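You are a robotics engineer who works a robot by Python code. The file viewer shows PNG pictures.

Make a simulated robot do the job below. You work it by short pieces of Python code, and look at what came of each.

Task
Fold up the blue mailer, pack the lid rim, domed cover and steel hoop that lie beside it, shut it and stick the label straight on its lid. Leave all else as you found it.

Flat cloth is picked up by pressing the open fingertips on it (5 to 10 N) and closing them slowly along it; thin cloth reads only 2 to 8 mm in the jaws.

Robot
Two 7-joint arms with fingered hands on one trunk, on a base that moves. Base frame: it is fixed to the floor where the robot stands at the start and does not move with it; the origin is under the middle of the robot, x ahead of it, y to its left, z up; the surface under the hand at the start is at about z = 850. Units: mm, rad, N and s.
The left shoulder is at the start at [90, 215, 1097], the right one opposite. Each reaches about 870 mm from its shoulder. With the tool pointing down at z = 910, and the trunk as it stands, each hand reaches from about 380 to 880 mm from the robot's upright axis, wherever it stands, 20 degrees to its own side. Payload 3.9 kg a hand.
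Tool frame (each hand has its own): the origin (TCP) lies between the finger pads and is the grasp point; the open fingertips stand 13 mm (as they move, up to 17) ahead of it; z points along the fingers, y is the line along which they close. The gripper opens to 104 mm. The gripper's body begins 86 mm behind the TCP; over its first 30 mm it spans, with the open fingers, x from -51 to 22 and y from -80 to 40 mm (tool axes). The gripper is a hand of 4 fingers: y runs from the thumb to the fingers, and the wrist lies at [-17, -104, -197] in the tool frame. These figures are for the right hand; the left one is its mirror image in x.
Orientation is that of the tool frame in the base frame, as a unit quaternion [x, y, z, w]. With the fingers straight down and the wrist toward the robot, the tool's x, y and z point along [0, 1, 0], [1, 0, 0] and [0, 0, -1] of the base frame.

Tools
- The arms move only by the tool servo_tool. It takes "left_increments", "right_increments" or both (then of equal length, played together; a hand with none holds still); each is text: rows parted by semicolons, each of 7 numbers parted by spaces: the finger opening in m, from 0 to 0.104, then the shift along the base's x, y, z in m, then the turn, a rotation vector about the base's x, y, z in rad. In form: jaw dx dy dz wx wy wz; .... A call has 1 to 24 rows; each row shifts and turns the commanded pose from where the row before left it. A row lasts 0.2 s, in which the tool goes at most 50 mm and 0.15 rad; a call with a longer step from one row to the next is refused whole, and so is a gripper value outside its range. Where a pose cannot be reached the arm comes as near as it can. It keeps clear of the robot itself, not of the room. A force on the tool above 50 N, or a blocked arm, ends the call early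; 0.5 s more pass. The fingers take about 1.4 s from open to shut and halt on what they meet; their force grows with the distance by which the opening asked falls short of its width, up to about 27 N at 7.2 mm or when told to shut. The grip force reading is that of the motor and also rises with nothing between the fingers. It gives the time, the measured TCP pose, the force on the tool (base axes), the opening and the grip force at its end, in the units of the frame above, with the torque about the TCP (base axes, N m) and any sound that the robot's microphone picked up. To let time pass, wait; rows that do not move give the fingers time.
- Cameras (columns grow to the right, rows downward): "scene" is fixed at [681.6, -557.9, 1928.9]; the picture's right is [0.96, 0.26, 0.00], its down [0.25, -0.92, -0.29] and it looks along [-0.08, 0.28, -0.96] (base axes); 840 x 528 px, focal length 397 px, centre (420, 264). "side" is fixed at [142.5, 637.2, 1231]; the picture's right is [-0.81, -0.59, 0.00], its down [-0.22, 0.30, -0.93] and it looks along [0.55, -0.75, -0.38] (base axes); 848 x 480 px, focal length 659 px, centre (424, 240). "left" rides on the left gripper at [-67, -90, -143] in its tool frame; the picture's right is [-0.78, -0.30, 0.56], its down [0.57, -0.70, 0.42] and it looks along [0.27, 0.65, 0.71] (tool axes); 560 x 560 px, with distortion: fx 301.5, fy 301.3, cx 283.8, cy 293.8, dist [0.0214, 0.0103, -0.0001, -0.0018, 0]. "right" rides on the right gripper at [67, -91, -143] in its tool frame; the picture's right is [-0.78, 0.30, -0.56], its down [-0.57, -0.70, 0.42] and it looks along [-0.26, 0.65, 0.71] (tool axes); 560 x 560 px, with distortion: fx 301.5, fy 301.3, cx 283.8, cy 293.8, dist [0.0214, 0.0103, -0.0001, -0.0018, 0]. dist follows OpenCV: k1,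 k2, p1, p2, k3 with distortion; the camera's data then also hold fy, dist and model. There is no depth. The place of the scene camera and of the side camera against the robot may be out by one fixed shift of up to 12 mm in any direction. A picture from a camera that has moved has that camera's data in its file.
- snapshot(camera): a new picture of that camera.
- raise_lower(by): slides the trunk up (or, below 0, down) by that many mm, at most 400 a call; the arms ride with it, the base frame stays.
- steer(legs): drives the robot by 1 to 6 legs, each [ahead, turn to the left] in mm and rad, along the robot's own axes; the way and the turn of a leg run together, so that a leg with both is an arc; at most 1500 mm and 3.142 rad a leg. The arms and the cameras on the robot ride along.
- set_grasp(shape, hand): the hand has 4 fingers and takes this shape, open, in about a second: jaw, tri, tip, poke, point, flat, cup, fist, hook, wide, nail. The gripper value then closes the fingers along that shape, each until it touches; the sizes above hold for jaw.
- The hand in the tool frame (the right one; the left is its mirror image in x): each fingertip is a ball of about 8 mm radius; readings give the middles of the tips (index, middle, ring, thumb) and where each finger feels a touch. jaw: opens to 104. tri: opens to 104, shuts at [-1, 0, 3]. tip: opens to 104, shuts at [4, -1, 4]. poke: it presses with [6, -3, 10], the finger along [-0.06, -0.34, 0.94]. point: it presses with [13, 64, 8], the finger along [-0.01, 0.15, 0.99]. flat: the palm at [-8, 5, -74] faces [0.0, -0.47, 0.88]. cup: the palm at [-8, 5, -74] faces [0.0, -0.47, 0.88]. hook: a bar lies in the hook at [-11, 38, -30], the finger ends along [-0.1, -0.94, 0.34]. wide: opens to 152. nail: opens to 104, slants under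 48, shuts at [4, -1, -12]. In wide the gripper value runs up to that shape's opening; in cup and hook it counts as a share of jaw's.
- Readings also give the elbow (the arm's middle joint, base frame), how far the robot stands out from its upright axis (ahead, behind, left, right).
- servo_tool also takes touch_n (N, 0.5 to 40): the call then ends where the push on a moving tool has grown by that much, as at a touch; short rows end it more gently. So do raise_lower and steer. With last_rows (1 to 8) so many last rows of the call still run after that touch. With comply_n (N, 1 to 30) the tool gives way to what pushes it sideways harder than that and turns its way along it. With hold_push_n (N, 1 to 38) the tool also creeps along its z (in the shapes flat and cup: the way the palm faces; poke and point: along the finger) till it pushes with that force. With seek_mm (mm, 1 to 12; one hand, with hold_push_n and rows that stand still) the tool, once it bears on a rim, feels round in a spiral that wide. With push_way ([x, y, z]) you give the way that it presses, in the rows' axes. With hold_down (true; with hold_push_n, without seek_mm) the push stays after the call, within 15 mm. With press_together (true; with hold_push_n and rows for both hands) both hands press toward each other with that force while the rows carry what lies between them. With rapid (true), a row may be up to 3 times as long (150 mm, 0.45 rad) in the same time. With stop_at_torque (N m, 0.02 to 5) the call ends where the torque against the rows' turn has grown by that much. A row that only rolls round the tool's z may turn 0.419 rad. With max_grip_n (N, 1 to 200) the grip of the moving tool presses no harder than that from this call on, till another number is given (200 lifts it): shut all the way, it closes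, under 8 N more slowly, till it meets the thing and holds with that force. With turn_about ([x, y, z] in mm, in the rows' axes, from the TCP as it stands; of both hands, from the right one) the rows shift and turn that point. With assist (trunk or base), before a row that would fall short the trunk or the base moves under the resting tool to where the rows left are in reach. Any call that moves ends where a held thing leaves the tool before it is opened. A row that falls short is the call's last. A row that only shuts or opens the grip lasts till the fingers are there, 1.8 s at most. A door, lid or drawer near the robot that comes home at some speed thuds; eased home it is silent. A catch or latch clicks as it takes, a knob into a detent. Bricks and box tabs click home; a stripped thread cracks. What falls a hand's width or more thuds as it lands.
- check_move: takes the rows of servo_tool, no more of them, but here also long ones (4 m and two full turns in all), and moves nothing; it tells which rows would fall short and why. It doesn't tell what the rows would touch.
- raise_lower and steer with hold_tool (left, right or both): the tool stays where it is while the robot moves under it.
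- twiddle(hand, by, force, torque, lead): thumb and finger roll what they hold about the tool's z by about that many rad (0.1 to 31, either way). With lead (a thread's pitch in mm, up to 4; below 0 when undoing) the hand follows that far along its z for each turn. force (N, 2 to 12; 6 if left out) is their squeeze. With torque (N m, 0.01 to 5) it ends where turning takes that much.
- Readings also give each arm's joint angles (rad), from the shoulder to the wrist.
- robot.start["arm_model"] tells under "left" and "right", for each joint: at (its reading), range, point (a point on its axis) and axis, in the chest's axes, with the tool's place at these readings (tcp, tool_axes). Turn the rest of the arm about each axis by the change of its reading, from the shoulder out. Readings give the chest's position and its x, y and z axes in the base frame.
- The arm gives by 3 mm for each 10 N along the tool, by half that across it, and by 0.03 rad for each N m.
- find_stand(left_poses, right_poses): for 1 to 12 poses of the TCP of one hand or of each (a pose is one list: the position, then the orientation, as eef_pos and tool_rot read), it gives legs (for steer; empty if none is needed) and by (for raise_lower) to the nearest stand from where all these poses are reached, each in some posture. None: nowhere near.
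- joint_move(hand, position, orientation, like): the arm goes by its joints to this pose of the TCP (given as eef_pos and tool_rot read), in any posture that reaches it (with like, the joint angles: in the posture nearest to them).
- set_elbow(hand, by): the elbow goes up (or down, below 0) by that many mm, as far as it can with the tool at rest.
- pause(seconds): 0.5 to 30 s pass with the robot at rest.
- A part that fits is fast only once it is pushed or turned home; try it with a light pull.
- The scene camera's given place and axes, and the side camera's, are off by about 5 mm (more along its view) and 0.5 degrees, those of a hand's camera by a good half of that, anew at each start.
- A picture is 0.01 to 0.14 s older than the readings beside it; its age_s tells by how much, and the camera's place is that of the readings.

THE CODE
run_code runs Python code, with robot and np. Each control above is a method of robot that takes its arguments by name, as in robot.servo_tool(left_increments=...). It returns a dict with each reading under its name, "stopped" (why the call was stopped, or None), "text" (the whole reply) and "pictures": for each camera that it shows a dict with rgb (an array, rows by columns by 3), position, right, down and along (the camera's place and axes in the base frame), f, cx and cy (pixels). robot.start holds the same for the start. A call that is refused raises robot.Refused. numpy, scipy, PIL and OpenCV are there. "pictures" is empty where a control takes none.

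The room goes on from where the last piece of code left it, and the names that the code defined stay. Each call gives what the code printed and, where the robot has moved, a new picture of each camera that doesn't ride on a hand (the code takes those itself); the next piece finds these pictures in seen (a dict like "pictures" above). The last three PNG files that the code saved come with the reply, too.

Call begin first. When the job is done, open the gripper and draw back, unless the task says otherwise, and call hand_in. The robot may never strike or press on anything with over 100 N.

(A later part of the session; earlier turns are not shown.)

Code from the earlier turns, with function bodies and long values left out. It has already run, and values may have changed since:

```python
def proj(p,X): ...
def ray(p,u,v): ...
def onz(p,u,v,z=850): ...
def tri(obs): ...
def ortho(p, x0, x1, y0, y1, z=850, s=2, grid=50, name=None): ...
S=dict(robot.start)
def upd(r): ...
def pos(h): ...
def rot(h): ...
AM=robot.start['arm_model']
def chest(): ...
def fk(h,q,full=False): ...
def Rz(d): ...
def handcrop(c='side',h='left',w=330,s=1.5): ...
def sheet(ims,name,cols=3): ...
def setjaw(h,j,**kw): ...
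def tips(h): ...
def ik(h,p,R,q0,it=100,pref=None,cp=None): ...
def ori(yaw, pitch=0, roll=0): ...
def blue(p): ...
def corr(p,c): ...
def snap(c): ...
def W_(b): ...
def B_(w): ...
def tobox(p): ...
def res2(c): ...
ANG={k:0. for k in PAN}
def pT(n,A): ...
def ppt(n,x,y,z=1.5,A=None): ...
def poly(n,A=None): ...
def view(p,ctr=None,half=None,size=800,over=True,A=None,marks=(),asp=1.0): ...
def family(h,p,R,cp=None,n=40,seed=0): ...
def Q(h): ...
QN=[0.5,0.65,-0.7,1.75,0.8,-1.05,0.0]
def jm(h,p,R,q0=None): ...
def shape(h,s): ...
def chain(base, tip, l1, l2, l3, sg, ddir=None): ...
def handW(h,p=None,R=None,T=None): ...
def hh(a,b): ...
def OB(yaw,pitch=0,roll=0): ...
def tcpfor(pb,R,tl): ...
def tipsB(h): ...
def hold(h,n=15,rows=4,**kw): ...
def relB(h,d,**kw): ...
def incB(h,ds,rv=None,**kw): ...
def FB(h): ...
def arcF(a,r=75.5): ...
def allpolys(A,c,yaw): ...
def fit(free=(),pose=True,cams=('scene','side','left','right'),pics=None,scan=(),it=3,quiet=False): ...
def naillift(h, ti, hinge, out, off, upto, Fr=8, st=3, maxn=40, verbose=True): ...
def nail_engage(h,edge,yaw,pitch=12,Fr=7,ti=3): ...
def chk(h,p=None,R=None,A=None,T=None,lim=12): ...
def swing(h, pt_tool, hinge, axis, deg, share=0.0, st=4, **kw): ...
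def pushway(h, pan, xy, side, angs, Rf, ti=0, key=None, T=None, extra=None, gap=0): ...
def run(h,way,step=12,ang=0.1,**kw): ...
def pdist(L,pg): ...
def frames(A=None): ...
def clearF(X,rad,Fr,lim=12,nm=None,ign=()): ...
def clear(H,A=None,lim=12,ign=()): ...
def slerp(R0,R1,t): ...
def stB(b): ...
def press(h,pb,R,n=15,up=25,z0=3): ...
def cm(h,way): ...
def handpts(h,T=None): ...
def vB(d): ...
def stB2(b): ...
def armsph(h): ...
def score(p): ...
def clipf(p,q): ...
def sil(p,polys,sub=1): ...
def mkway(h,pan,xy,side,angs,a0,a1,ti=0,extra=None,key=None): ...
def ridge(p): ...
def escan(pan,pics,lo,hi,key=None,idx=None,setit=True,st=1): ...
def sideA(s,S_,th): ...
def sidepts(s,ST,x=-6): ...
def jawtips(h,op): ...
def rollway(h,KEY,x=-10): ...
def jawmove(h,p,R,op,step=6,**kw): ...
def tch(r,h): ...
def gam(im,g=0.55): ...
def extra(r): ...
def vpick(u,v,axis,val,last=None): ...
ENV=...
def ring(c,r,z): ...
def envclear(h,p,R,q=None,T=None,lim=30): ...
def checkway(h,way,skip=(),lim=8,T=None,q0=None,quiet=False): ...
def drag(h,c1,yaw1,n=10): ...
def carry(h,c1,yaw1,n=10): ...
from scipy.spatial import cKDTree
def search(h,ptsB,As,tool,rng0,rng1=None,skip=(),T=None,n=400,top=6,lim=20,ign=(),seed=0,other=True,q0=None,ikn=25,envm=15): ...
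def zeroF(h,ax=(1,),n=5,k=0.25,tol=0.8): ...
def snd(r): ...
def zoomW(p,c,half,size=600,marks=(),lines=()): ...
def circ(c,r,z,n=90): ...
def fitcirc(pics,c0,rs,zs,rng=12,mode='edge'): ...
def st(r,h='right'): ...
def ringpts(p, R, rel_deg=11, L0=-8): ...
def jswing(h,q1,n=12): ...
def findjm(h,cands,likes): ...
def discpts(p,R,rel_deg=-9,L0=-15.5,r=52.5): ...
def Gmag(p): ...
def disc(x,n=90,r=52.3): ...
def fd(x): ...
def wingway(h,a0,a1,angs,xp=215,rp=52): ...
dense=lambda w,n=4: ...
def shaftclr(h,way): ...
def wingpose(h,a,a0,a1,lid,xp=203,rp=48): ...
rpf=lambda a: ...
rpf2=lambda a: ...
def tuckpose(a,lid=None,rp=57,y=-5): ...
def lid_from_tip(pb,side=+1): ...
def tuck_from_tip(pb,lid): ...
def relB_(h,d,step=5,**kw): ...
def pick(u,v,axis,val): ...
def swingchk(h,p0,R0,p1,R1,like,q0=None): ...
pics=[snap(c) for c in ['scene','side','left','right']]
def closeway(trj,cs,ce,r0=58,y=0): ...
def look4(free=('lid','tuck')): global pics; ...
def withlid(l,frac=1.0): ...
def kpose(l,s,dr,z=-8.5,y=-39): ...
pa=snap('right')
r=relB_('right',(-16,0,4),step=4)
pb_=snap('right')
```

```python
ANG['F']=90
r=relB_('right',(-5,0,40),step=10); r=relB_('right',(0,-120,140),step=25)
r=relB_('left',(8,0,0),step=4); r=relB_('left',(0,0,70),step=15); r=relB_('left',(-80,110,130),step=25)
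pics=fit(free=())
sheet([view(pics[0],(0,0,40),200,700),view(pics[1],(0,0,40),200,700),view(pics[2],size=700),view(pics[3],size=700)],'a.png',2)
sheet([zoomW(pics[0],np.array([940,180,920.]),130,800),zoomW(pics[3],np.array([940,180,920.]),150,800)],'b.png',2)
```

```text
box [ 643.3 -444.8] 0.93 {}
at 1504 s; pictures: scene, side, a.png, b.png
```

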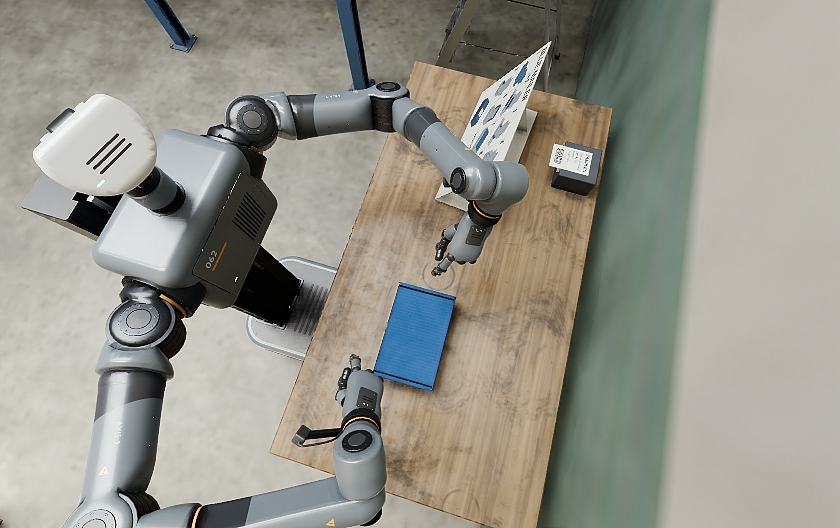

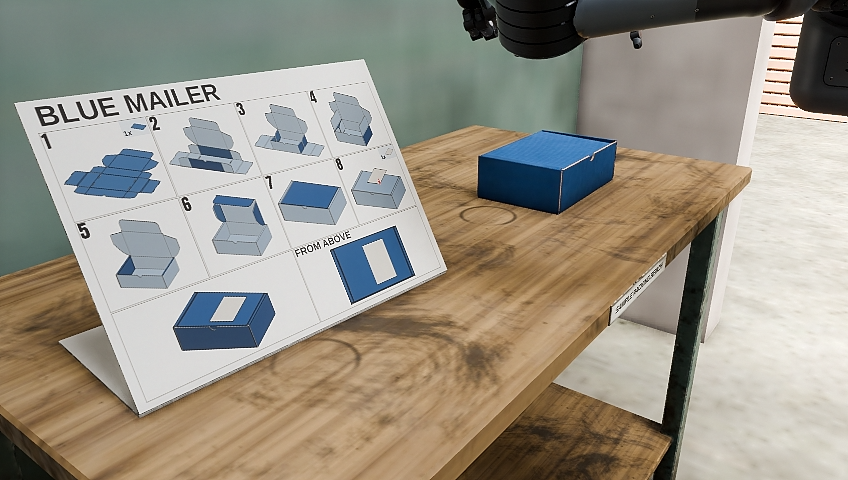

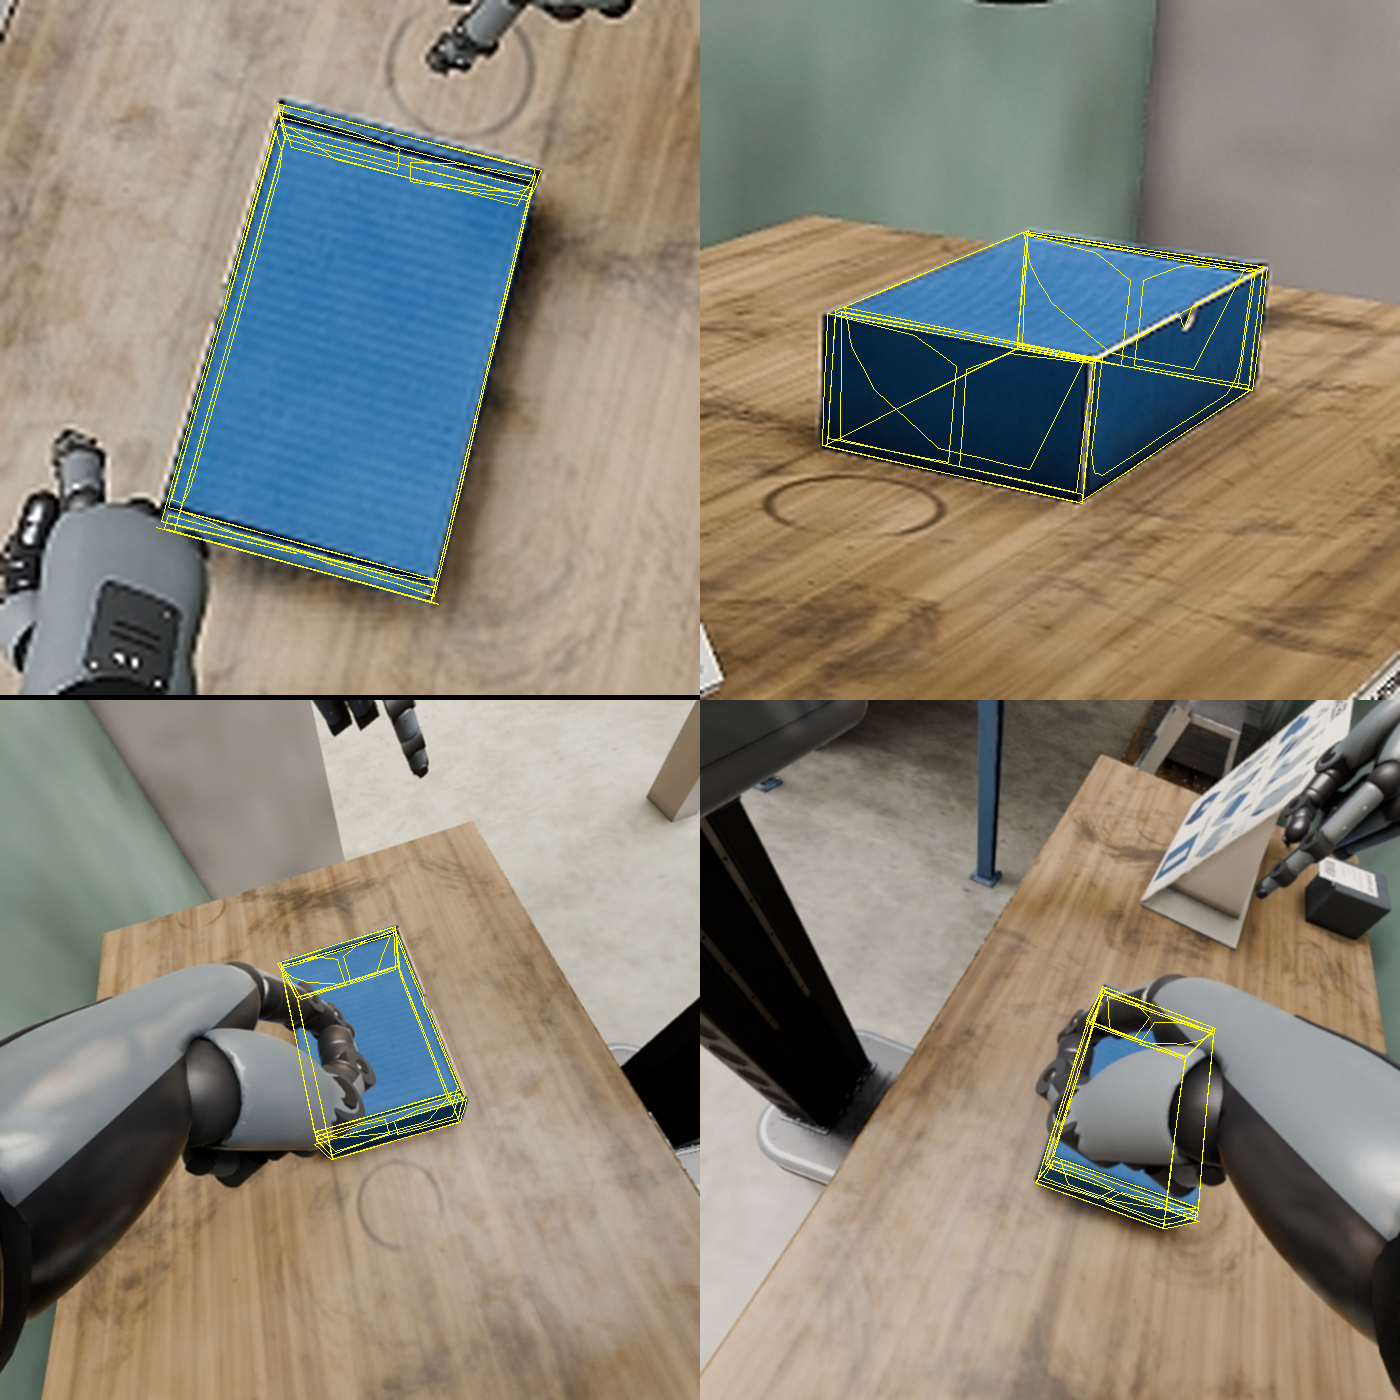

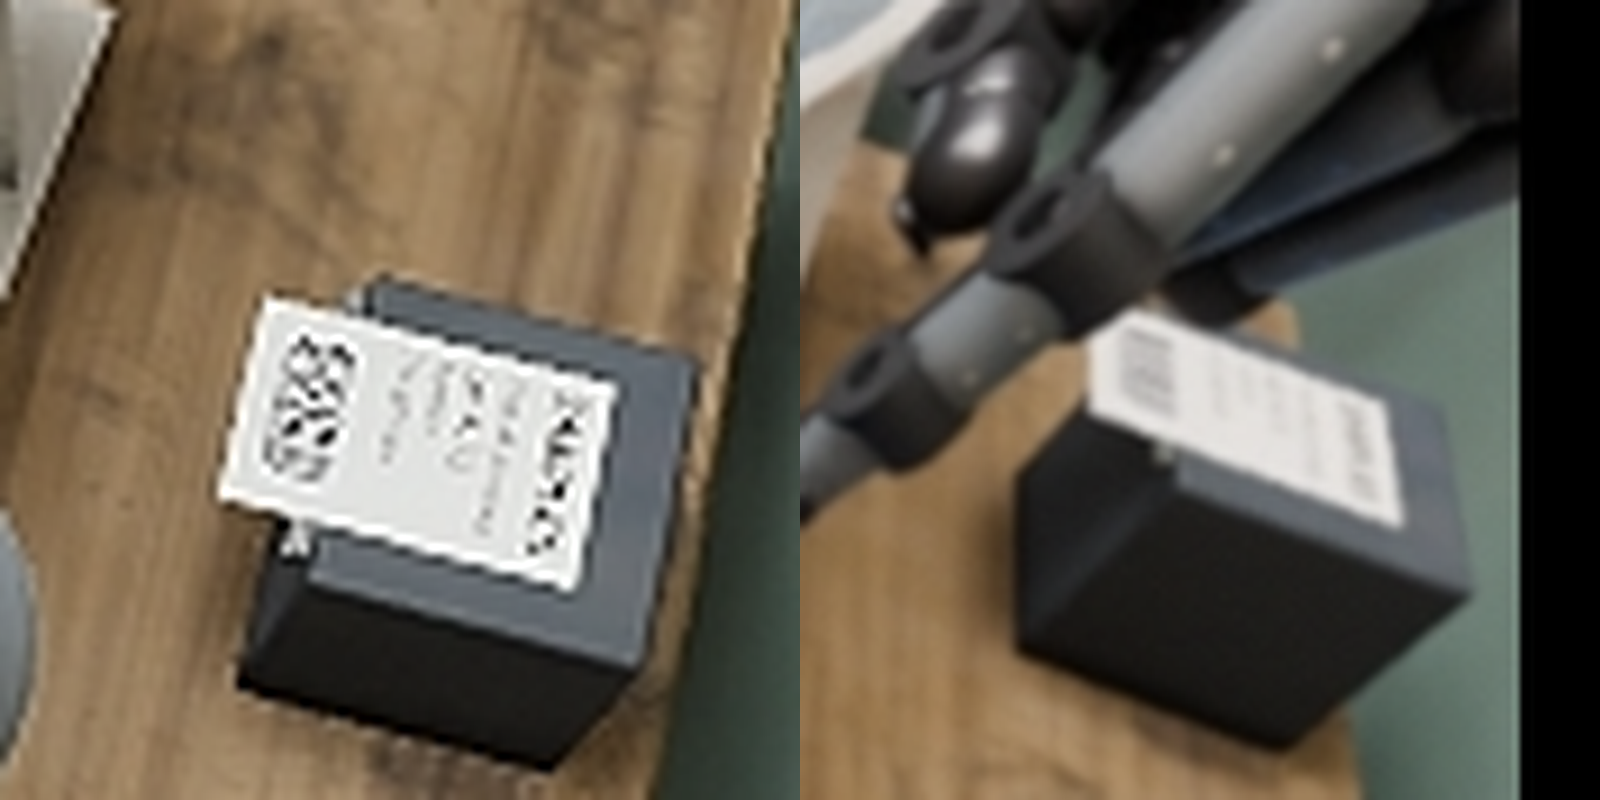

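```python
def unz(p,c,half,size,u,v):
    c=np.array(c,float); u0,v0=proj(p,c)[0]; r=half*p['f']/((c-p['position'])@p['along']); box=(int(u0-r),int(v0-r),int(u0-r)+int(2*r),int(v0-r)+int(2*r)); s=size/(box[2]-box[0])
    return (p,u/s+box[0]-0.5,v/s+box[1]-0.5)
cz=[940,180,920.]
a_=lambda u,v: unz(pics[0],cz,130,800,u,v); b_=lambda u,v: unz(pics[3],cz,150,800,u,v)
for n,pa,pb in [('lab NR',(219,497),(288,412)),('lab FR',(573,591),(603,527)),('lab FL',(619,383),(588,400)),('top NR',(310,578),(378,487)),('top FR',(638,668),(673,597)),('top FL',(697,360),(640,405)),('bot NR',(238,686),(220,647)),('bot FR',(550,772),(485,752))]:
    X,e=tri([a_(*pa),b_(*pb)]); print(n,X.round(1),e)
for z in (930,940,950):
    print(z,[np.round(onz(*a_(*q),z),0) for q in [(267,296),(619,383),(573,591),(219,497)]])
print([np.round(onz(*a_(*q),850),0) for q in [(238,686),(550,772)]],[np.round(onz(*b_(*q),850),0) for q in [(220,647),(485,752)]])
print(ENV['card'].min(0),ENV['card'].max(0))
```

```text
lab NR [882.6 126.2 928.5] [array([-0.2, -0.1]), array([0.2, 0.2])]
lab FR [995.5 121.2 931.3] [array([-0.1, -0.1]), array([0.1, 0.1])]
lab FL [998.2 199.  932.3] [array([-0.1, -0.1]), array([0.1, 0.1])]
top NR [916.6 106.7 926. ] [array([0., 0.]), array([-0., -0.])]
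top FR [1020.8  101.3  928.1] [array([0.1, 0.1]), array([-0.2, -0.2])]
top FL [1022.5  215.7  929.7] [array([0.1, 0.1]), array([-0.1, -0.1])]
bot NR [915.  103.8 859.8] [array([-0.1, -0.1]), array([0.1, 0.1])]
bot FR [1020.3  100.3  859.7] [array([-0., -0.]), array([0., 0.])]
930 [array([885., 202., 930.]), array([999., 200., 930.]), array([996., 122., 930.]), array([883., 125., 930.])]
940 [array([883., 194., 940.]), array([996., 193., 940.]), array([993., 115., 940.]), array([881., 118., 940.])]
950 [array([881., 187., 950.]), array([993., 185., 950.]), array([990., 108., 950.]), array([879., 111., 950.])]
[array([917., 110., 850.]), array([1023.,  106.,  850.])] [array([924., 122., 850.]), array([1031.,  118.,  850.])]
[590.82603592 -54.24507364 850.        ] [ 788.38433836  387.79947468 1113.01147578]
at 1504 s; pictures: none, as the robot has not moved
```

```python
print({k:v for k,v in S.items() if not k.startswith(('left','right','pictures','text'))})
print(r['text'][:2500])
print(AM['right']['range'])
ortho(pics[0],-700,1200,-1000,1300,z=0,s=0.45,grid=200,name='a.png')
ortho(pics[0],500,1100,-200,500,z=850,s=1.6,grid=50,name='b.png')
```

```text
{'stopped': None, 't': 1504.5, 'trunk travel left (down, up)': [-688.0, 252.0], 'robot x, y, heading': [123.6, -378.2, -0.023], 'stands out': [659.0, 239.0, 460.0, 547.0], 'chest position': [125.0, -379.5, 1234.9], 'chest axes': [[0.9998, -0.0213, 0.0], [0.0213, 0.9998, 0.0], [0.0, 0.0, 1.0]], 'arm_model': {'left': {'at': [1.85005, 0.78679, -1.17216, 1.47952, -1.78669, 1.54968, -2.05303], 'range': [[-1.15192, 2.96706], [-0.40143, 2.56563], [-2.56563, 2.56563], [0.03491, 2.51327], [-2.86234, 2.86234], [-2.00713, 2.00713], [-3.00197, 3.00197]], 'point': [[69.9, 153.7, 0.1], [89.6, 215.5, 25.1], [163.3, 248.0, 57.3], [344.4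, 296.4, 139.2], [410.6, 213.4, 178.2], [456.0, -20.4, 206.2], [489.1, -20.4, 162.2]], 'axis': [[0.0, -0.9554, -0.2954], [-0.2757, -0.2839, 0.9183], [-0.8496, -0.3749, -0.371], [0.4287, -0.0809, -0.8998], [-0.3835, 0.8855, -0.2623], [0.7072, 0.4642, 0.5333], [-0.6019, -0.0003, 0.7986]], 'slides': [False, False, False, False, False, False, False], 'tcp': [560.4, -37.1, 9.6], 'tool_axes': [[-0.0006, 1.0, -0.0001], [1.0, 0.0006, 0.0001], [0.0001, -0.0001, -1.0]]}, 'right': {'at': [-0.49166, 1.07826, 0.98716, 2.33682, 1.40482, -1.5591, 0.24138], 'range': [[-1.15192, 2.96706], [-0.40143, 2.56563], [-2.56563, 2.56563], [0.03491, 2.51327], [-2.86234, 2.86234], [-2.00713, 2.00713], [-3.00197, 3.00197]], 'point': [[69.9, -153.4, 0.1], [60.2, -222.2, 2.4], [31.0, -296.5, -31.6], [-14.3, -484.4, -98.4], [79.5, -486.9, -35.4], [272.6, -491.2, 106.7], [305.7, -491.2, 62.8]], 'axis': [[0.0, -0.9553, 0.2957], [-0.8816, 0.1396, 0.4508], [-0.3361, -0.8563, -0.3922], [-0.5531, -0.1575, 0.8181], [0.7823, 0.2392, 0.5751], [0.191, -0.971, 0.1441], [0.602, -0.0001, -0.7985]], 'slides': [False, False, False, False, False, False, False], 'tcp': [377.1, -474.4, -89.8], 'tool_axes': [[-0.0001, 1.0, -0.0001], [1.0, 0.0001, 0.0002], [0.0002, -0.0001, -1.0]]}}, 'stopped in row 15 (left hand)': "the force on the tool changed by as much as was asked; the commanded pose now lies on the row's line, as far along as the tool got", 'stopped in row 8 (left hand)': "the force on the tool changed by as much as was asked; the commanded pose now lies on the row's line, as far along as the tool got", 'stopped in row 13 (right hand)': "the force on the tool changed by as much as was asked; the commanded pose now lies on the row's line, as far along as the tool got", 'stopped in row 6 (left hand)': "the force on the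 tool changed by as much as was asked; the commanded pose now lies on the row's line, as far along as the tool got", 'stopped in row 9 (right hand)': "the force on the tool changed by as much as was asked; the commanded pose now lies on the row's line, as far along as the tool got", 'stopped in row 10 (right hand)': "the force on the tool changed by as much as was asked; the commanded pose now lies on the row's line, as far along as the tool got", 'stopped in row 8 (right hand)': "the force on the tool changed by as much as was asked; the commanded pose now lies on the row's line, as far along as the tool got", 'stopped in row 12 (right hand)': "the force on the tool changed by as much as was asked; the commanded pose now lies on the row's line, as far along as the tool got", 'stopped in row 5 (left hand)': "the force on the tool changed by as much as was asked; the commanded pose now lies on the row's line, as far along as the tool got", 'stopped in row 7 (right hand)': 'the held thing left the tool; the commanded pose is now the measured one', 'stopped in row 11 (right hand)': "the force on the tool changed by as much as was asked; the commanded pose now lies on the row's line, as far along as the tool got", 'heard': 'click, click', 'stopped in row 5 (right hand)': "the force on the tool changed by as much as was asked; the commanded pose now lies on the row's line, as far along as the tool got", 'stopped in row 9 (left hand)': "the force on the tool changed by as much as was asked; the commanded pose now lies on the row's line, as far along as the tool got", 'stopped in row 7 (left hand)': "the force on the tool changed by as much as was asked; the commanded pose now lies on the row's line, as far along as the tool got", 'stopped in row 1 (right hand)': 'the held thing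 left the tool; the commanded pose is now the measured one', 'stopped in row 6 (right hand)': 'the held thing left the tool; the commanded pose is now the measured one', 'stopped in row 4 (right hand)': 'the held thing left the tool; the commanded pose is now the measured one', 'stops so far': 1, 'stopped in leg 1': "the robot was blocked (the scanner: something stands in an arm's way); the commanded pose is now the measured one", 'stopped in row 4 (left hand)': "the force on the tool changed by as much as was asked; the commanded pose now lies on the row's line, as far along as the tool got"}
t: 1504.5
left_eef_pos: [658.3, -260.4, 1115.1]
left_tool_rot: [0.973, 0.083, -0.186, -0.108]
left_wrist_force: [0.7, -0.3, -0.3]
left_wrist_torque: [-0.02, -0.01, 0.02]
left_grip_width: 0.0
left_finger_force: 0.1
left_shape: point
left_fingertips: [[-12.5, 61.8, 0.3], [10.8, -6.4, -56.2], [29.8, -10.2, -60.6], [-18.3, 30.0, -25.6]]
left_joint angles: [1.093, 0.852, -0.593, 1.614, 1.84, -1.799, -0.267]
left_elbow: [457.7, -8.9, 1194.6]
right_eef_pos: [548.7, -609.9, 1111.4]
right_tool_rot: [0.036, 0.98, -0.081, -0.176]
right_wrist_force: [0.1, 0.0, 0.6]
right_wrist_torque: [0.0, 0.01, -0.02]
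right_grip_width: 0.1
right_finger_force: 0.0
right_shape: point
right_fingertips: [[13.2, 62.7, 0.2], [-11.1, -7.2, -55.9], [-30.5, -10.4, -61.1], [17.8, 30.2, -26.5]]
right_joint angles: [1.386, 1.52, -1.398, 1.723, -0.794, 1.478, 2.15]
right_elbow: [330.2, -857.1, 1311.5]
left joints allow a turn about the tool's z of: [0.873, -3.316]
trunk travel left (down, up): [-688.0, 252.0]
robot x, y, heading: [123.6, -378.2, -0.023]
stands out: [659.0, 239.0, 460.0, 547.0]
chest position: [125.0, -379.5, 1234.9]
chest axes: [[0.9998, -0.0213, 0.0], [0.0213, 0.9998, 0.0], [0.0, 0.0, 1.0]]
stops so far: 1
[[-1.15192, 2.96706], [-0.40143, 2.56563], [-2.56563, 2.56563], [0.03491, 2.51327], [-2.86234, 2.86234], [-2.00713, 2.00713], [-3.00197, 3.00197]]
at 1504 s; pictures: a.png, b.png
```

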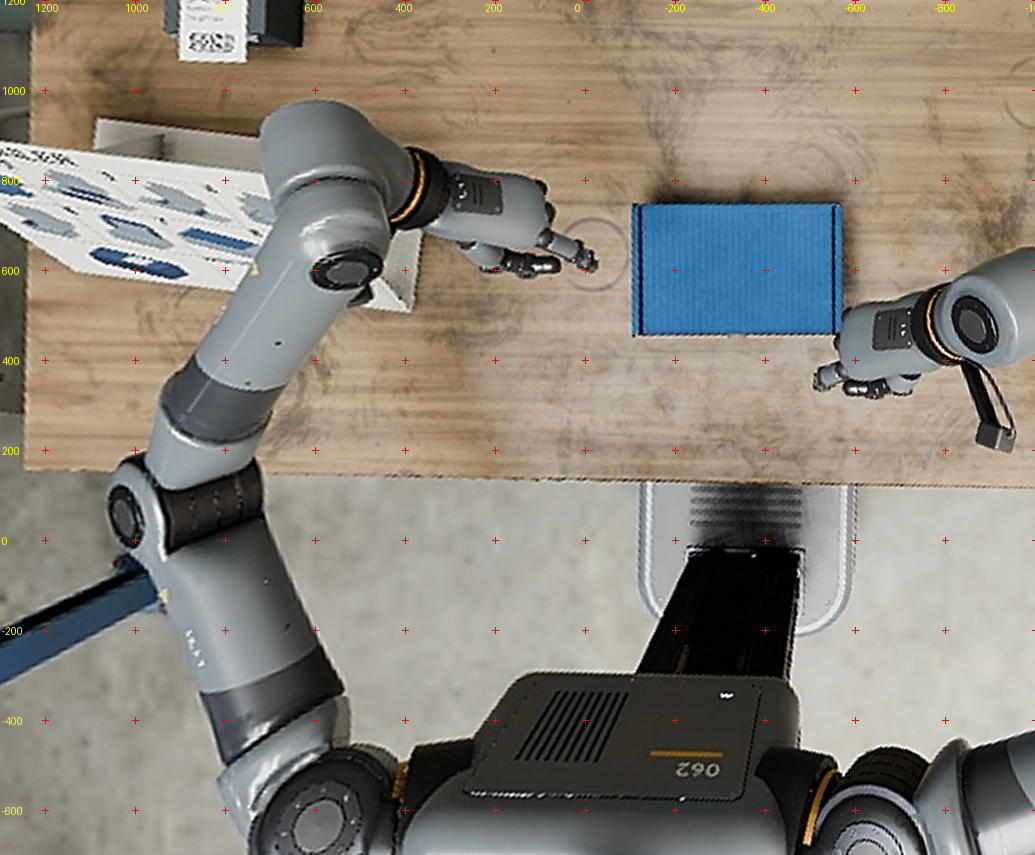

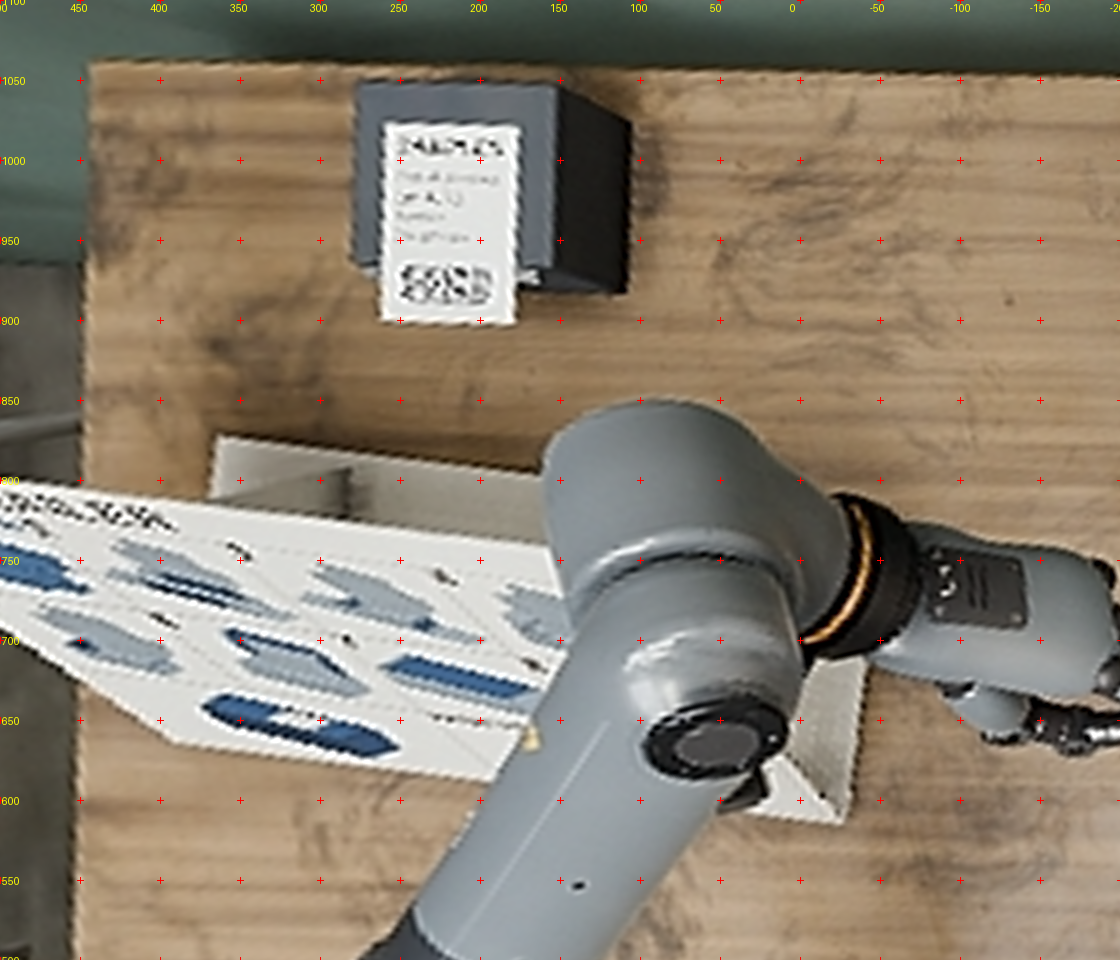

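```python
ps=pics[1]
for (u,v) in [(672,440),(640,478),(555,385)]:
    d=ray(ps,u,v); print([(ps['position']+d*(y-ps['position'][1])/d[1]).round() for y in (-780,-750)], [np.round(onz(ps,u,v,z)) for z in (150,200,250)])
def cpose(x,y,hd,z): return np.array([x,y,z],float),Rz(hd).as_matrix()
def armpts(h,q,cp):
    c,A=cp; return fk(h,q,True)[2]@A.T+c
tree=cKDTree(ENV['card'])
seeds=[np.array(QN)*np.array([1,1,1,1,1,1,1]),np.array([1.0,0.4,0.5,0.9,-1.2,-1.0,0.5]),np.array([1.0,0.6,-1.0,1.0,-0.8,1.2,2.0]),np.array([0.3,1.2,0.5,0.8,-0.5,1.0,0.5]),np.array([0.3,1.2,-0.5,0.8,0.5,1.0,0.5]),np.array([0.3,1.2,0,0.8,1.5,-1.0,-1.0]),np.array([0.3,1.2,0,0.8,-1.5,1.0,1.5])]
Rp=ori(92,58,0); Pp=np.array([897,148,921.])
for stand in [(135,-290,90,1100),(135,-350,90,1100),(125,-280,75,1100),(125,-280,75,1180),(105,-200,55,1100)]:
    cp=cpose(*stand); seen_=[]
    for sd in seeds:
        q,e,m,el=ik('right',Pp,Rp,sd,150,cp=cp)
        if e>1 or any(np.abs(q-x).max()<0.3 for x in seen_): continue
        seen_.append(q); P=armpts('right',q,cp); arm=np.vstack([np.linspace(P[1],P[3],10),np.linspace(P[3],P[5],12)])
        print(stand,q.round(2),round(m,2),'el',el.round(),'card',round(tree.query(arm)[0].min()-60))
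```

```text
[array([ 413., -780.,  161.]), array([ 407., -750.,  184.])] [array([ 416., -795.,  150.]), array([ 403., -729.,  200.]), array([ 391., -663.,  250.])]
[array([ 472., -780.,   10.]), array([ 465., -750.,   36.])] [array([ 434., -618.,  150.]), array([ 421., -560.,  200.]), array([ 407., -502.,  250.])]
[array([ 729., -780.,  190.]), array([ 716., -750.,  212.])] [array([ 751., -834.,  150.]), array([ 723., -766.,  200.]), array([ 695., -698.,  250.])]
(135, -290, 90, 1100) [ 0.14  0.8   1.24  1.07  1.69 -1.29 -1.28] 0.72 el [ 584. -175.  923.] card 11
(135, -290, 90, 1100) [-0.2   1.08  0.37  0.76 -0.19  1.03  1.23] 0.73 el [ 618. -237.  972.] card 43
(135, -290, 90, 1100) [-0.37  1.31 -0.01  0.9   0.48  0.99  0.98] 0.78 el [ 637. -256. 1026.] card 56
(135, -350, 90, 1100) [ 0.31  0.86  1.18  0.9   1.6  -1.25 -1.35] 0.76 el [ 590. -194.  946.] card 21
(135, -350, 90, 1100) [-0.01  1.22 -0.08  0.65  0.19  0.99  1.11] 0.62 el [ 628. -252.  997.] card 51
(135, -350, 90, 1100) [-0.03  1.39 -0.46  0.78  0.7   1.    0.93] 0.74 el [ 640. -259. 1035.] card 58
(135, -350, 90, 1100) [ 0.07  1.11  0.18  0.56 -0.2   1.04  1.22] 0.53 el [ 618. -236.  978.] card 43
(125, -280, 75, 1100) [ 0.47  0.73  0.94  0.97  1.6  -1.27 -1.32] 0.74 el [ 588. -187.  937.] card 17
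(125, -280, 75, 1100) [ 0.28  1.16 -0.33  0.72  0.11  0.98  1.13] 0.69 el [ 629. -254.  992.] card 51
(125, -280, 75, 1100) [ 0.31  1.31 -0.67  0.82  0.51  0.97  0.98] 0.79 el [ 640. -262. 1024.] card 58
(125, -280, 75, 1100) [ 0.32  1.01  0.04  0.61 -0.38  1.05  1.27] 0.58 el [ 616. -232.  968.] card 41
(125, -280, 75, 1180) [ 0.58  0.8   1.05  0.55  1.54 -1.34 -1.64] 0.52 el [ 601. -174. 1044.] card 19
(125, -280, 75, 1180) [ 0.59  1.13 -1.35  0.45  0.95  1.21  0.87] 0.42 el [ 622. -199. 1071.] card 35
(105, -200, 55, 1100) [ 0.85  0.64  0.72  0.63  1.52 -1.33 -1.48] 0.59 el [ 587. -172.  990.] card 13
(105, -200, 55, 1100) [ 0.93  0.99 -1.41  0.46  0.65  1.16  1.04] 0.43 el [ 608. -206. 1021.] card 32
at 1504 s; pictures: none, as the robot has not moved
```

```python
RLp=OB(-35,10,-10); wl=[(np.array([560,-210,1200.]),RLp)]
checkway('left',dense([(pos('left'),rot('left'))]+wl),lim=40); cm('left',wl)
r=run('left',wl,step=25); print(pos('left'),Q('left'),S['stands out'])
r=shape('right','tip'); print(S['right_fingertips'])
for j in (0.04,0.024,0.0):
    r=setjaw('right',j,max_grip_n=6); print(j,S['right_fingertips'],S['right_grip_width'],S['right_finger_force'])
pics=[snap(c) for c in ['scene','side','left','right']]
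sheet([view(pics[2],size=700,over=False),view(pics[3],size=700,over=False)],'a.png',2)
```

```text
hands (222, 'f0', 'f0', 0) near {} ik margin 0.00 err 36.0
every row is in reach
left fingertips at the last pose, as now bent (base frame): [[604.0, -255.0, 1214.0], [557.0, -186.0, 1252.0], [564.0, -168.0, 1253.0], [573.0, -237.0, 1235.0]]
[ 558.  -214.  1202.1] [-0.108  1.621  0.595  2.513  1.785 -0.997  0.529] [575.0, 239.0, 580.0, 547.0]
[[11.1, 58.1, 2.0], [-10.5, -4.2, -45.4], [-30.4, -6.2, -54.2], [1.5, -55.1, 3.5]]
0.04 [[9.5, 25.8, 3.6], [-11.0, -4.4, -45.1], [-30.4, -6.2, -54.2], [-0.2, -29.3, 3.3]] 40.6 0.0
0.024 [[7.9, 18.6, 4.5], [-10.8, -4.1, -45.6], [-30.4, -6.2, -54.2], [-0.5, -21.3, 3.2]] 24.1 0.0
0.0 [[7.3, 4.8, 4.1], [-10.4, -3.2, -48.1], [-30.0, -7.1, -56.3], [0.0, -6.3, 1.5]] 0.0 6.2
at 1513 s; pictures: scene, side, a.png
```

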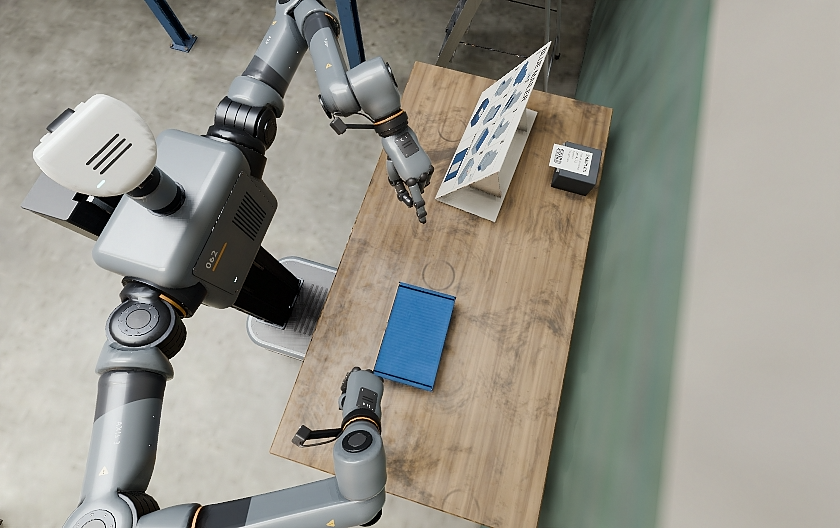

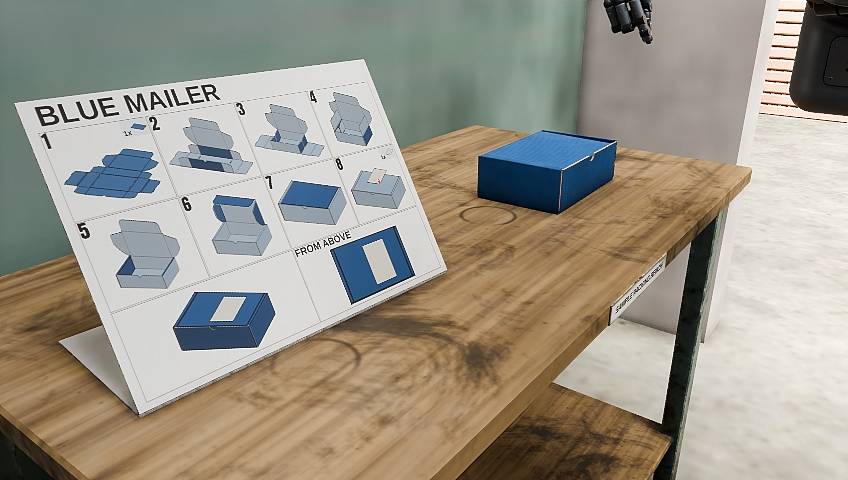

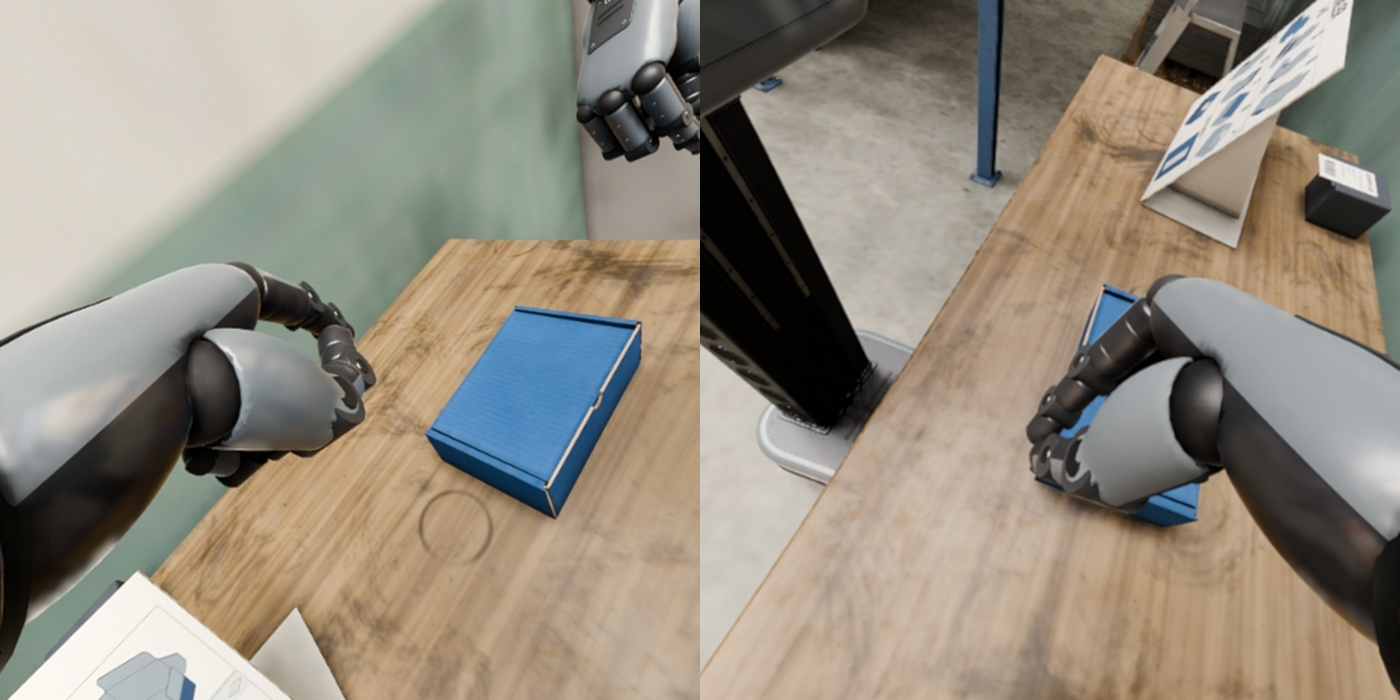

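```python
r=shape('right','tri'); print(S['right_fingertips']); TRI={}
for j in (0.04,0.03,0.02,0.01,0.0):
    r=setjaw('right',j,max_grip_n=6); TRI[round(j*1000)]=np.array(S['right_fingertips']); print(j,S['right_fingertips'],S['right_grip_width'],S['right_finger_force'])
p=snap('right'); view(p,size=700,over=False).save('a.png')
r=setjaw('right',0.03)
r=upd(robot.steer(legs=[[-55,0]])); print(r['stopped'],S['robot x, y, heading'])
r=upd(robot.steer(legs=[[0,1.59]])); print(r['stopped'],S['robot x, y, heading'],pos('right'),pos('left'))
```

```text
[[11.8, 52.2, 5.7], [-11.3, 51.0, 5.0], [-29.8, -7.2, -53.6], [1.2, -55.1, 3.2]]
0.04 [[8.7, 27.3, 3.8], [-10.8, 26.8, 3.5], [-29.8, -7.2, -53.6], [0.3, -29.6, 2.6]] 39.1 0.2
0.03 [[8.6, 21.8, 3.4], [-11.5, 22.9, 3.5], [-29.8, -7.2, -53.6], [0.3, -22.9, 2.0]] 29.8 0.1
0.02 [[8.3, 17.4, 4.9], [-11.4, 17.2, 3.5], [-29.8, -7.2, -53.6], [0.2, -17.6, 2.2]] 20.4 0.0
0.01 [[8.3, 12.7, 4.4], [-11.4, 12.5, 4.0], [-29.8, -7.2, -53.6], [0.8, -12.2, 3.6]] 9.3 0.2
0.0 [[6.8, 4.9, 4.9], [-11.3, 3.4, 4.2], [-29.8, -7.2, -53.6], [0.2, -7.4, 2.8]] 0.0 6.3
None [70.5, -378.6, -0.017]
None [71.5, -377.5, 1.559] [ 298.2   47.3 1110.3] [ -99.3   56.4 1200.1]
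at 1527 s; pictures: scene, side, a.png
```

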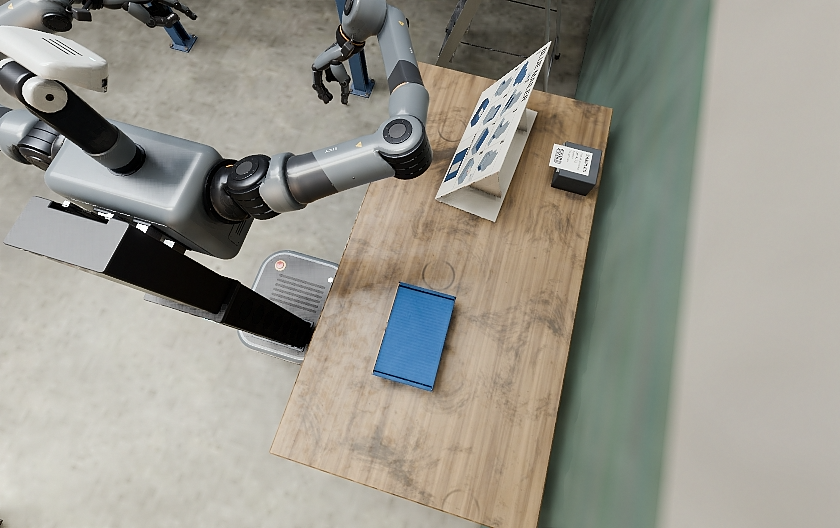

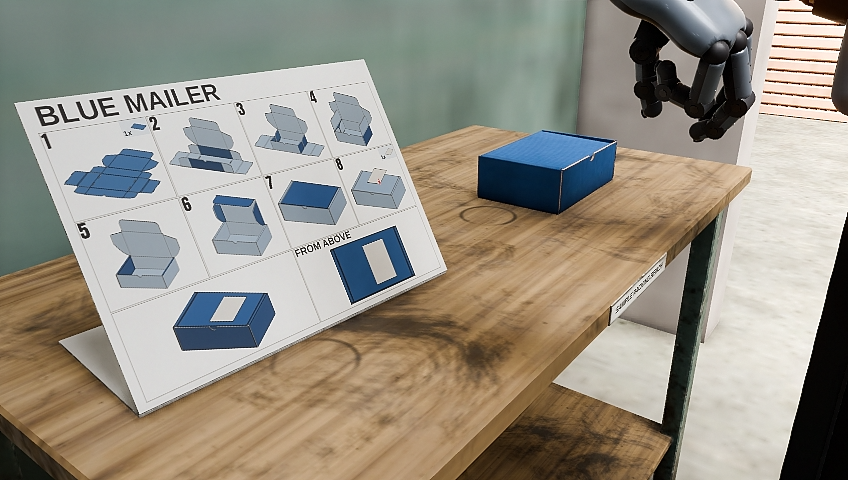

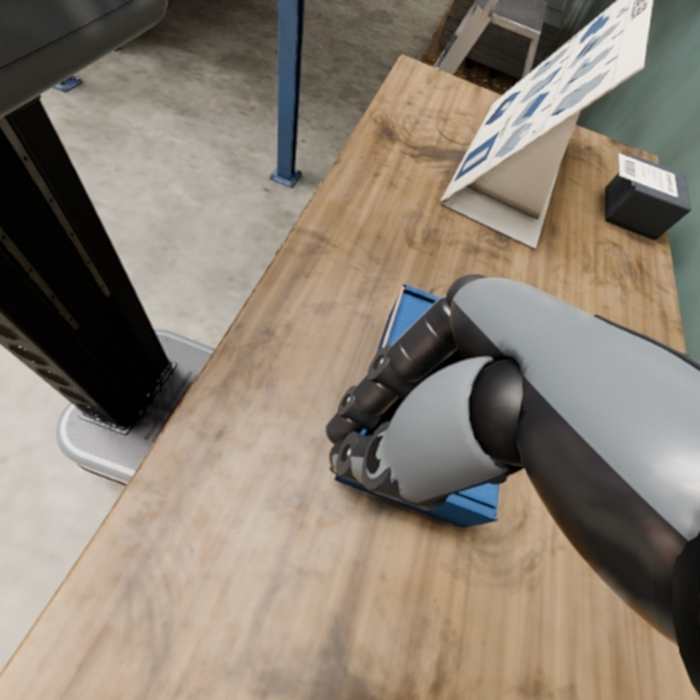

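```python
r=upd(robot.steer(legs=[[-150,0],[0,-0.235]])); print(r['stopped'],S['robot x, y, heading'],pos('right'),S['right_elbow'])
r=upd(robot.steer(legs=[[245,0]])); print(r['stopped'],S['robot x, y, heading'],pos('right'),S['right_elbow'],chest()[0],Q('right'))
```

```text
None [66.3, -526.9, 1.322] [ 387.  -167.1 1111.6] [577.9, -434.5, 1311.0]
None [130.5, -284.3, 1.32] [ 449.5   72.  1112.3] [641.9, -195.5, 1310.2] [ 128.  -286.3 1231.4] [ 1.4    1.524 -1.407  1.723 -0.789  1.484  2.15 ]
at 1532 s; pictures: scene, side
```

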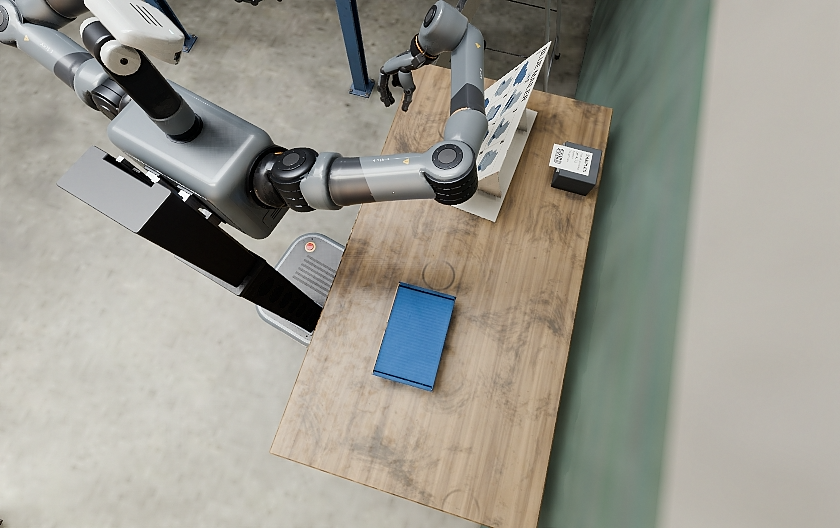

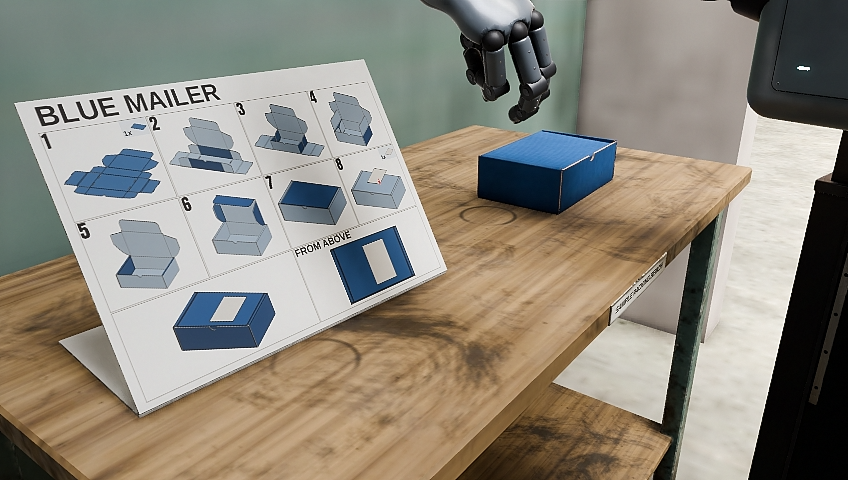

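```python
def quad(a,b,c,d,n=25,m=15):
    a,b,c,d=map(lambda v:np.array(v,float),(a,b,c,d)); return np.array([(a+(b-a)*s)*(1-t)+(d+(c-d)*s)*t for s in np.linspace(0,1,n) for t in np.linspace(0,1,m)])
ENV['back']=np.vstack([quad((780,-62,853),(828,365,853),(788,370,1113),(740,-54,1113)),quad((591,-37,853),(780,-62,853),(740,-54,1113),(740,-54,1113),12,12)])
ENV['wall']=quad((1065,-400,850),(1075,450,850),(1075,450,1400),(1065,-400,1400),20,14)
def blockpts(x0,x1,y0,y1,z1): return np.vstack([quad((x0,y0,z1),(x1,y0,z1),(x1,y1,z1),(x0,y1,z1),22,22),quad((x0,y0,850),(x1,y0,850),(x1,y0,z1),(x0,y0,z1),22,15),quad((x0,y0,850),(x0,y1,850),(x0,y1,z1),(x0,y0,z1),22,15)])
ENV['disp']=blockpts(916,1027,110,228,920)
wr=[(np.array([560,-130,1170.]),ori(130,10,0)),(np.array([740,-190,1170.]),ori(105,15,0)),(np.array([870,-110,1150.]),ori(92,20,0)),(np.array([885,10,1110.]),ori(92,25,0))]
checkway('right',dense([(pos('right'),rot('right'))]+wr),lim=40); cm('right',wr)
q=Q('right')
for w in dense([(pos('right'),rot('right'))]+wr)[::3]:
    q,e,m,el=ik('right',w[0],w[1],q,50); print(w[0].round(),q.round(2),round(e),el.round())
```

```text
hands (291, 't0', 'f1', 0) near {} ik margin 0.00 err 190.9
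every row is in reach
right fingertips at the last pose, as now bent (base frame): [[876.0, 35.0, 1115.0], [896.0, 35.0, 1115.0], [917.0, -16.0, 1155.0], [887.0, -7.0, 1096.0]]
[ 450.   72. 1112.] [ 1.48  1.53 -1.5   1.73 -0.76  1.46  2.13] 0 [ 638. -197. 1318.]
[ 560. -130. 1170.] [ 1.54  2.57 -1.71  2.24 -0.56  1.36  1.72] 163 [ 542. -468. 1323.]
[ 680. -170. 1170.] [ 1.1   2.57 -1.73  1.98 -0.17  1.26  1.39] 185 [ 529. -451. 1379.]
[ 783. -163. 1163.] [ 0.82  2.57 -1.72  1.7   0.22  1.18  1.24] 32 [ 525. -427. 1412.]
[ 870. -110. 1150.] [ 0.62  2.34 -1.6   1.45  0.47  1.09  1.24] 0 [ 574. -382. 1396.]
[ 885.   10. 1110.] [ 0.47  2.07 -1.3   1.33  0.52  0.9   1.26] 0 [ 621. -339. 1347.]
at 1532 s; pictures: scene, side
```

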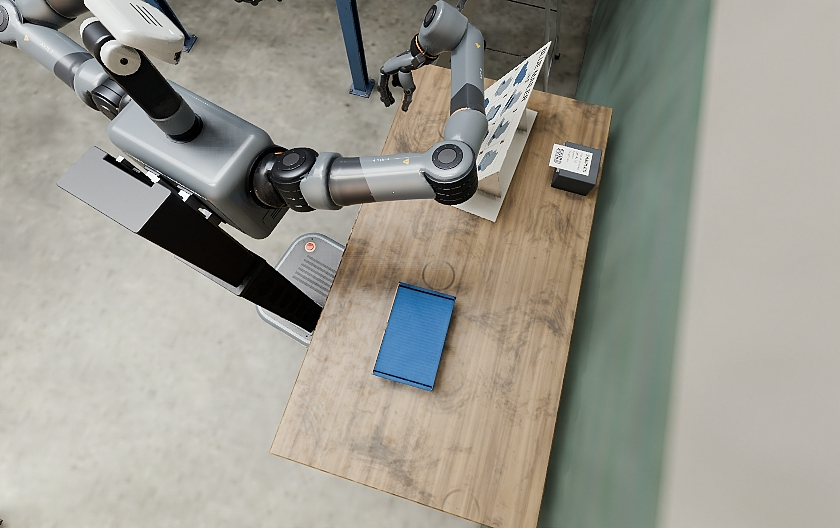

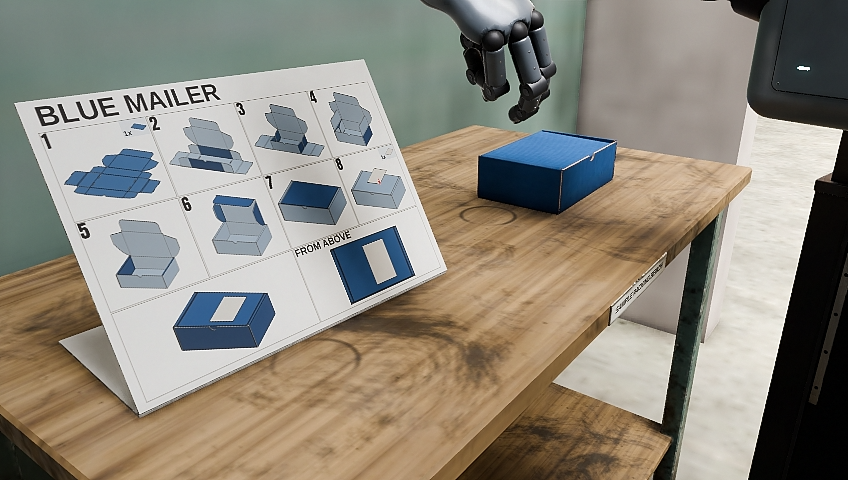

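```python
wr=[(np.array([540,60,1215.]),ori(135,10,0)),(np.array([740,20,1215.]),ori(108,15,0)),(np.array([880,0,1200.]),ori(92,20,0)),(np.array([885,0,1100.]),ori(92,20,0))]
hm,worst,mm,em=checkway('right',dense([(pos('right'),rot('right'))]+wr),lim=40); cm('right',wr)
if em<2 and not worst:
    r=run('right',wr,step=25); print(r['stopped'],pos('right'),Q('right'),S['right_elbow'])
    pv1=snap('right'); sheet([view(pv1,size=800,over=False),zoomW(pv1,[940,170,920],110,800)],'a.png',2)
```

```text
hands (291, 't0', 'f1', 0) near {} ik margin 0.28 err 0.0
every row is in reach
right fingertips at the last pose, as now bent (base frame): [[876.0, 25.0, 1103.0], [896.0, 26.0, 1103.0], [917.0, -22.0, 1147.0], [887.0, -18.0, 1088.0]]
None [ 886.     2.8 1095. ] [ 1.194  2.046 -1.902  1.267  0.199  0.901  1.428] [625.0, -343.9, 1330.4]
at 1538 s; pictures: scene, side, a.png
```

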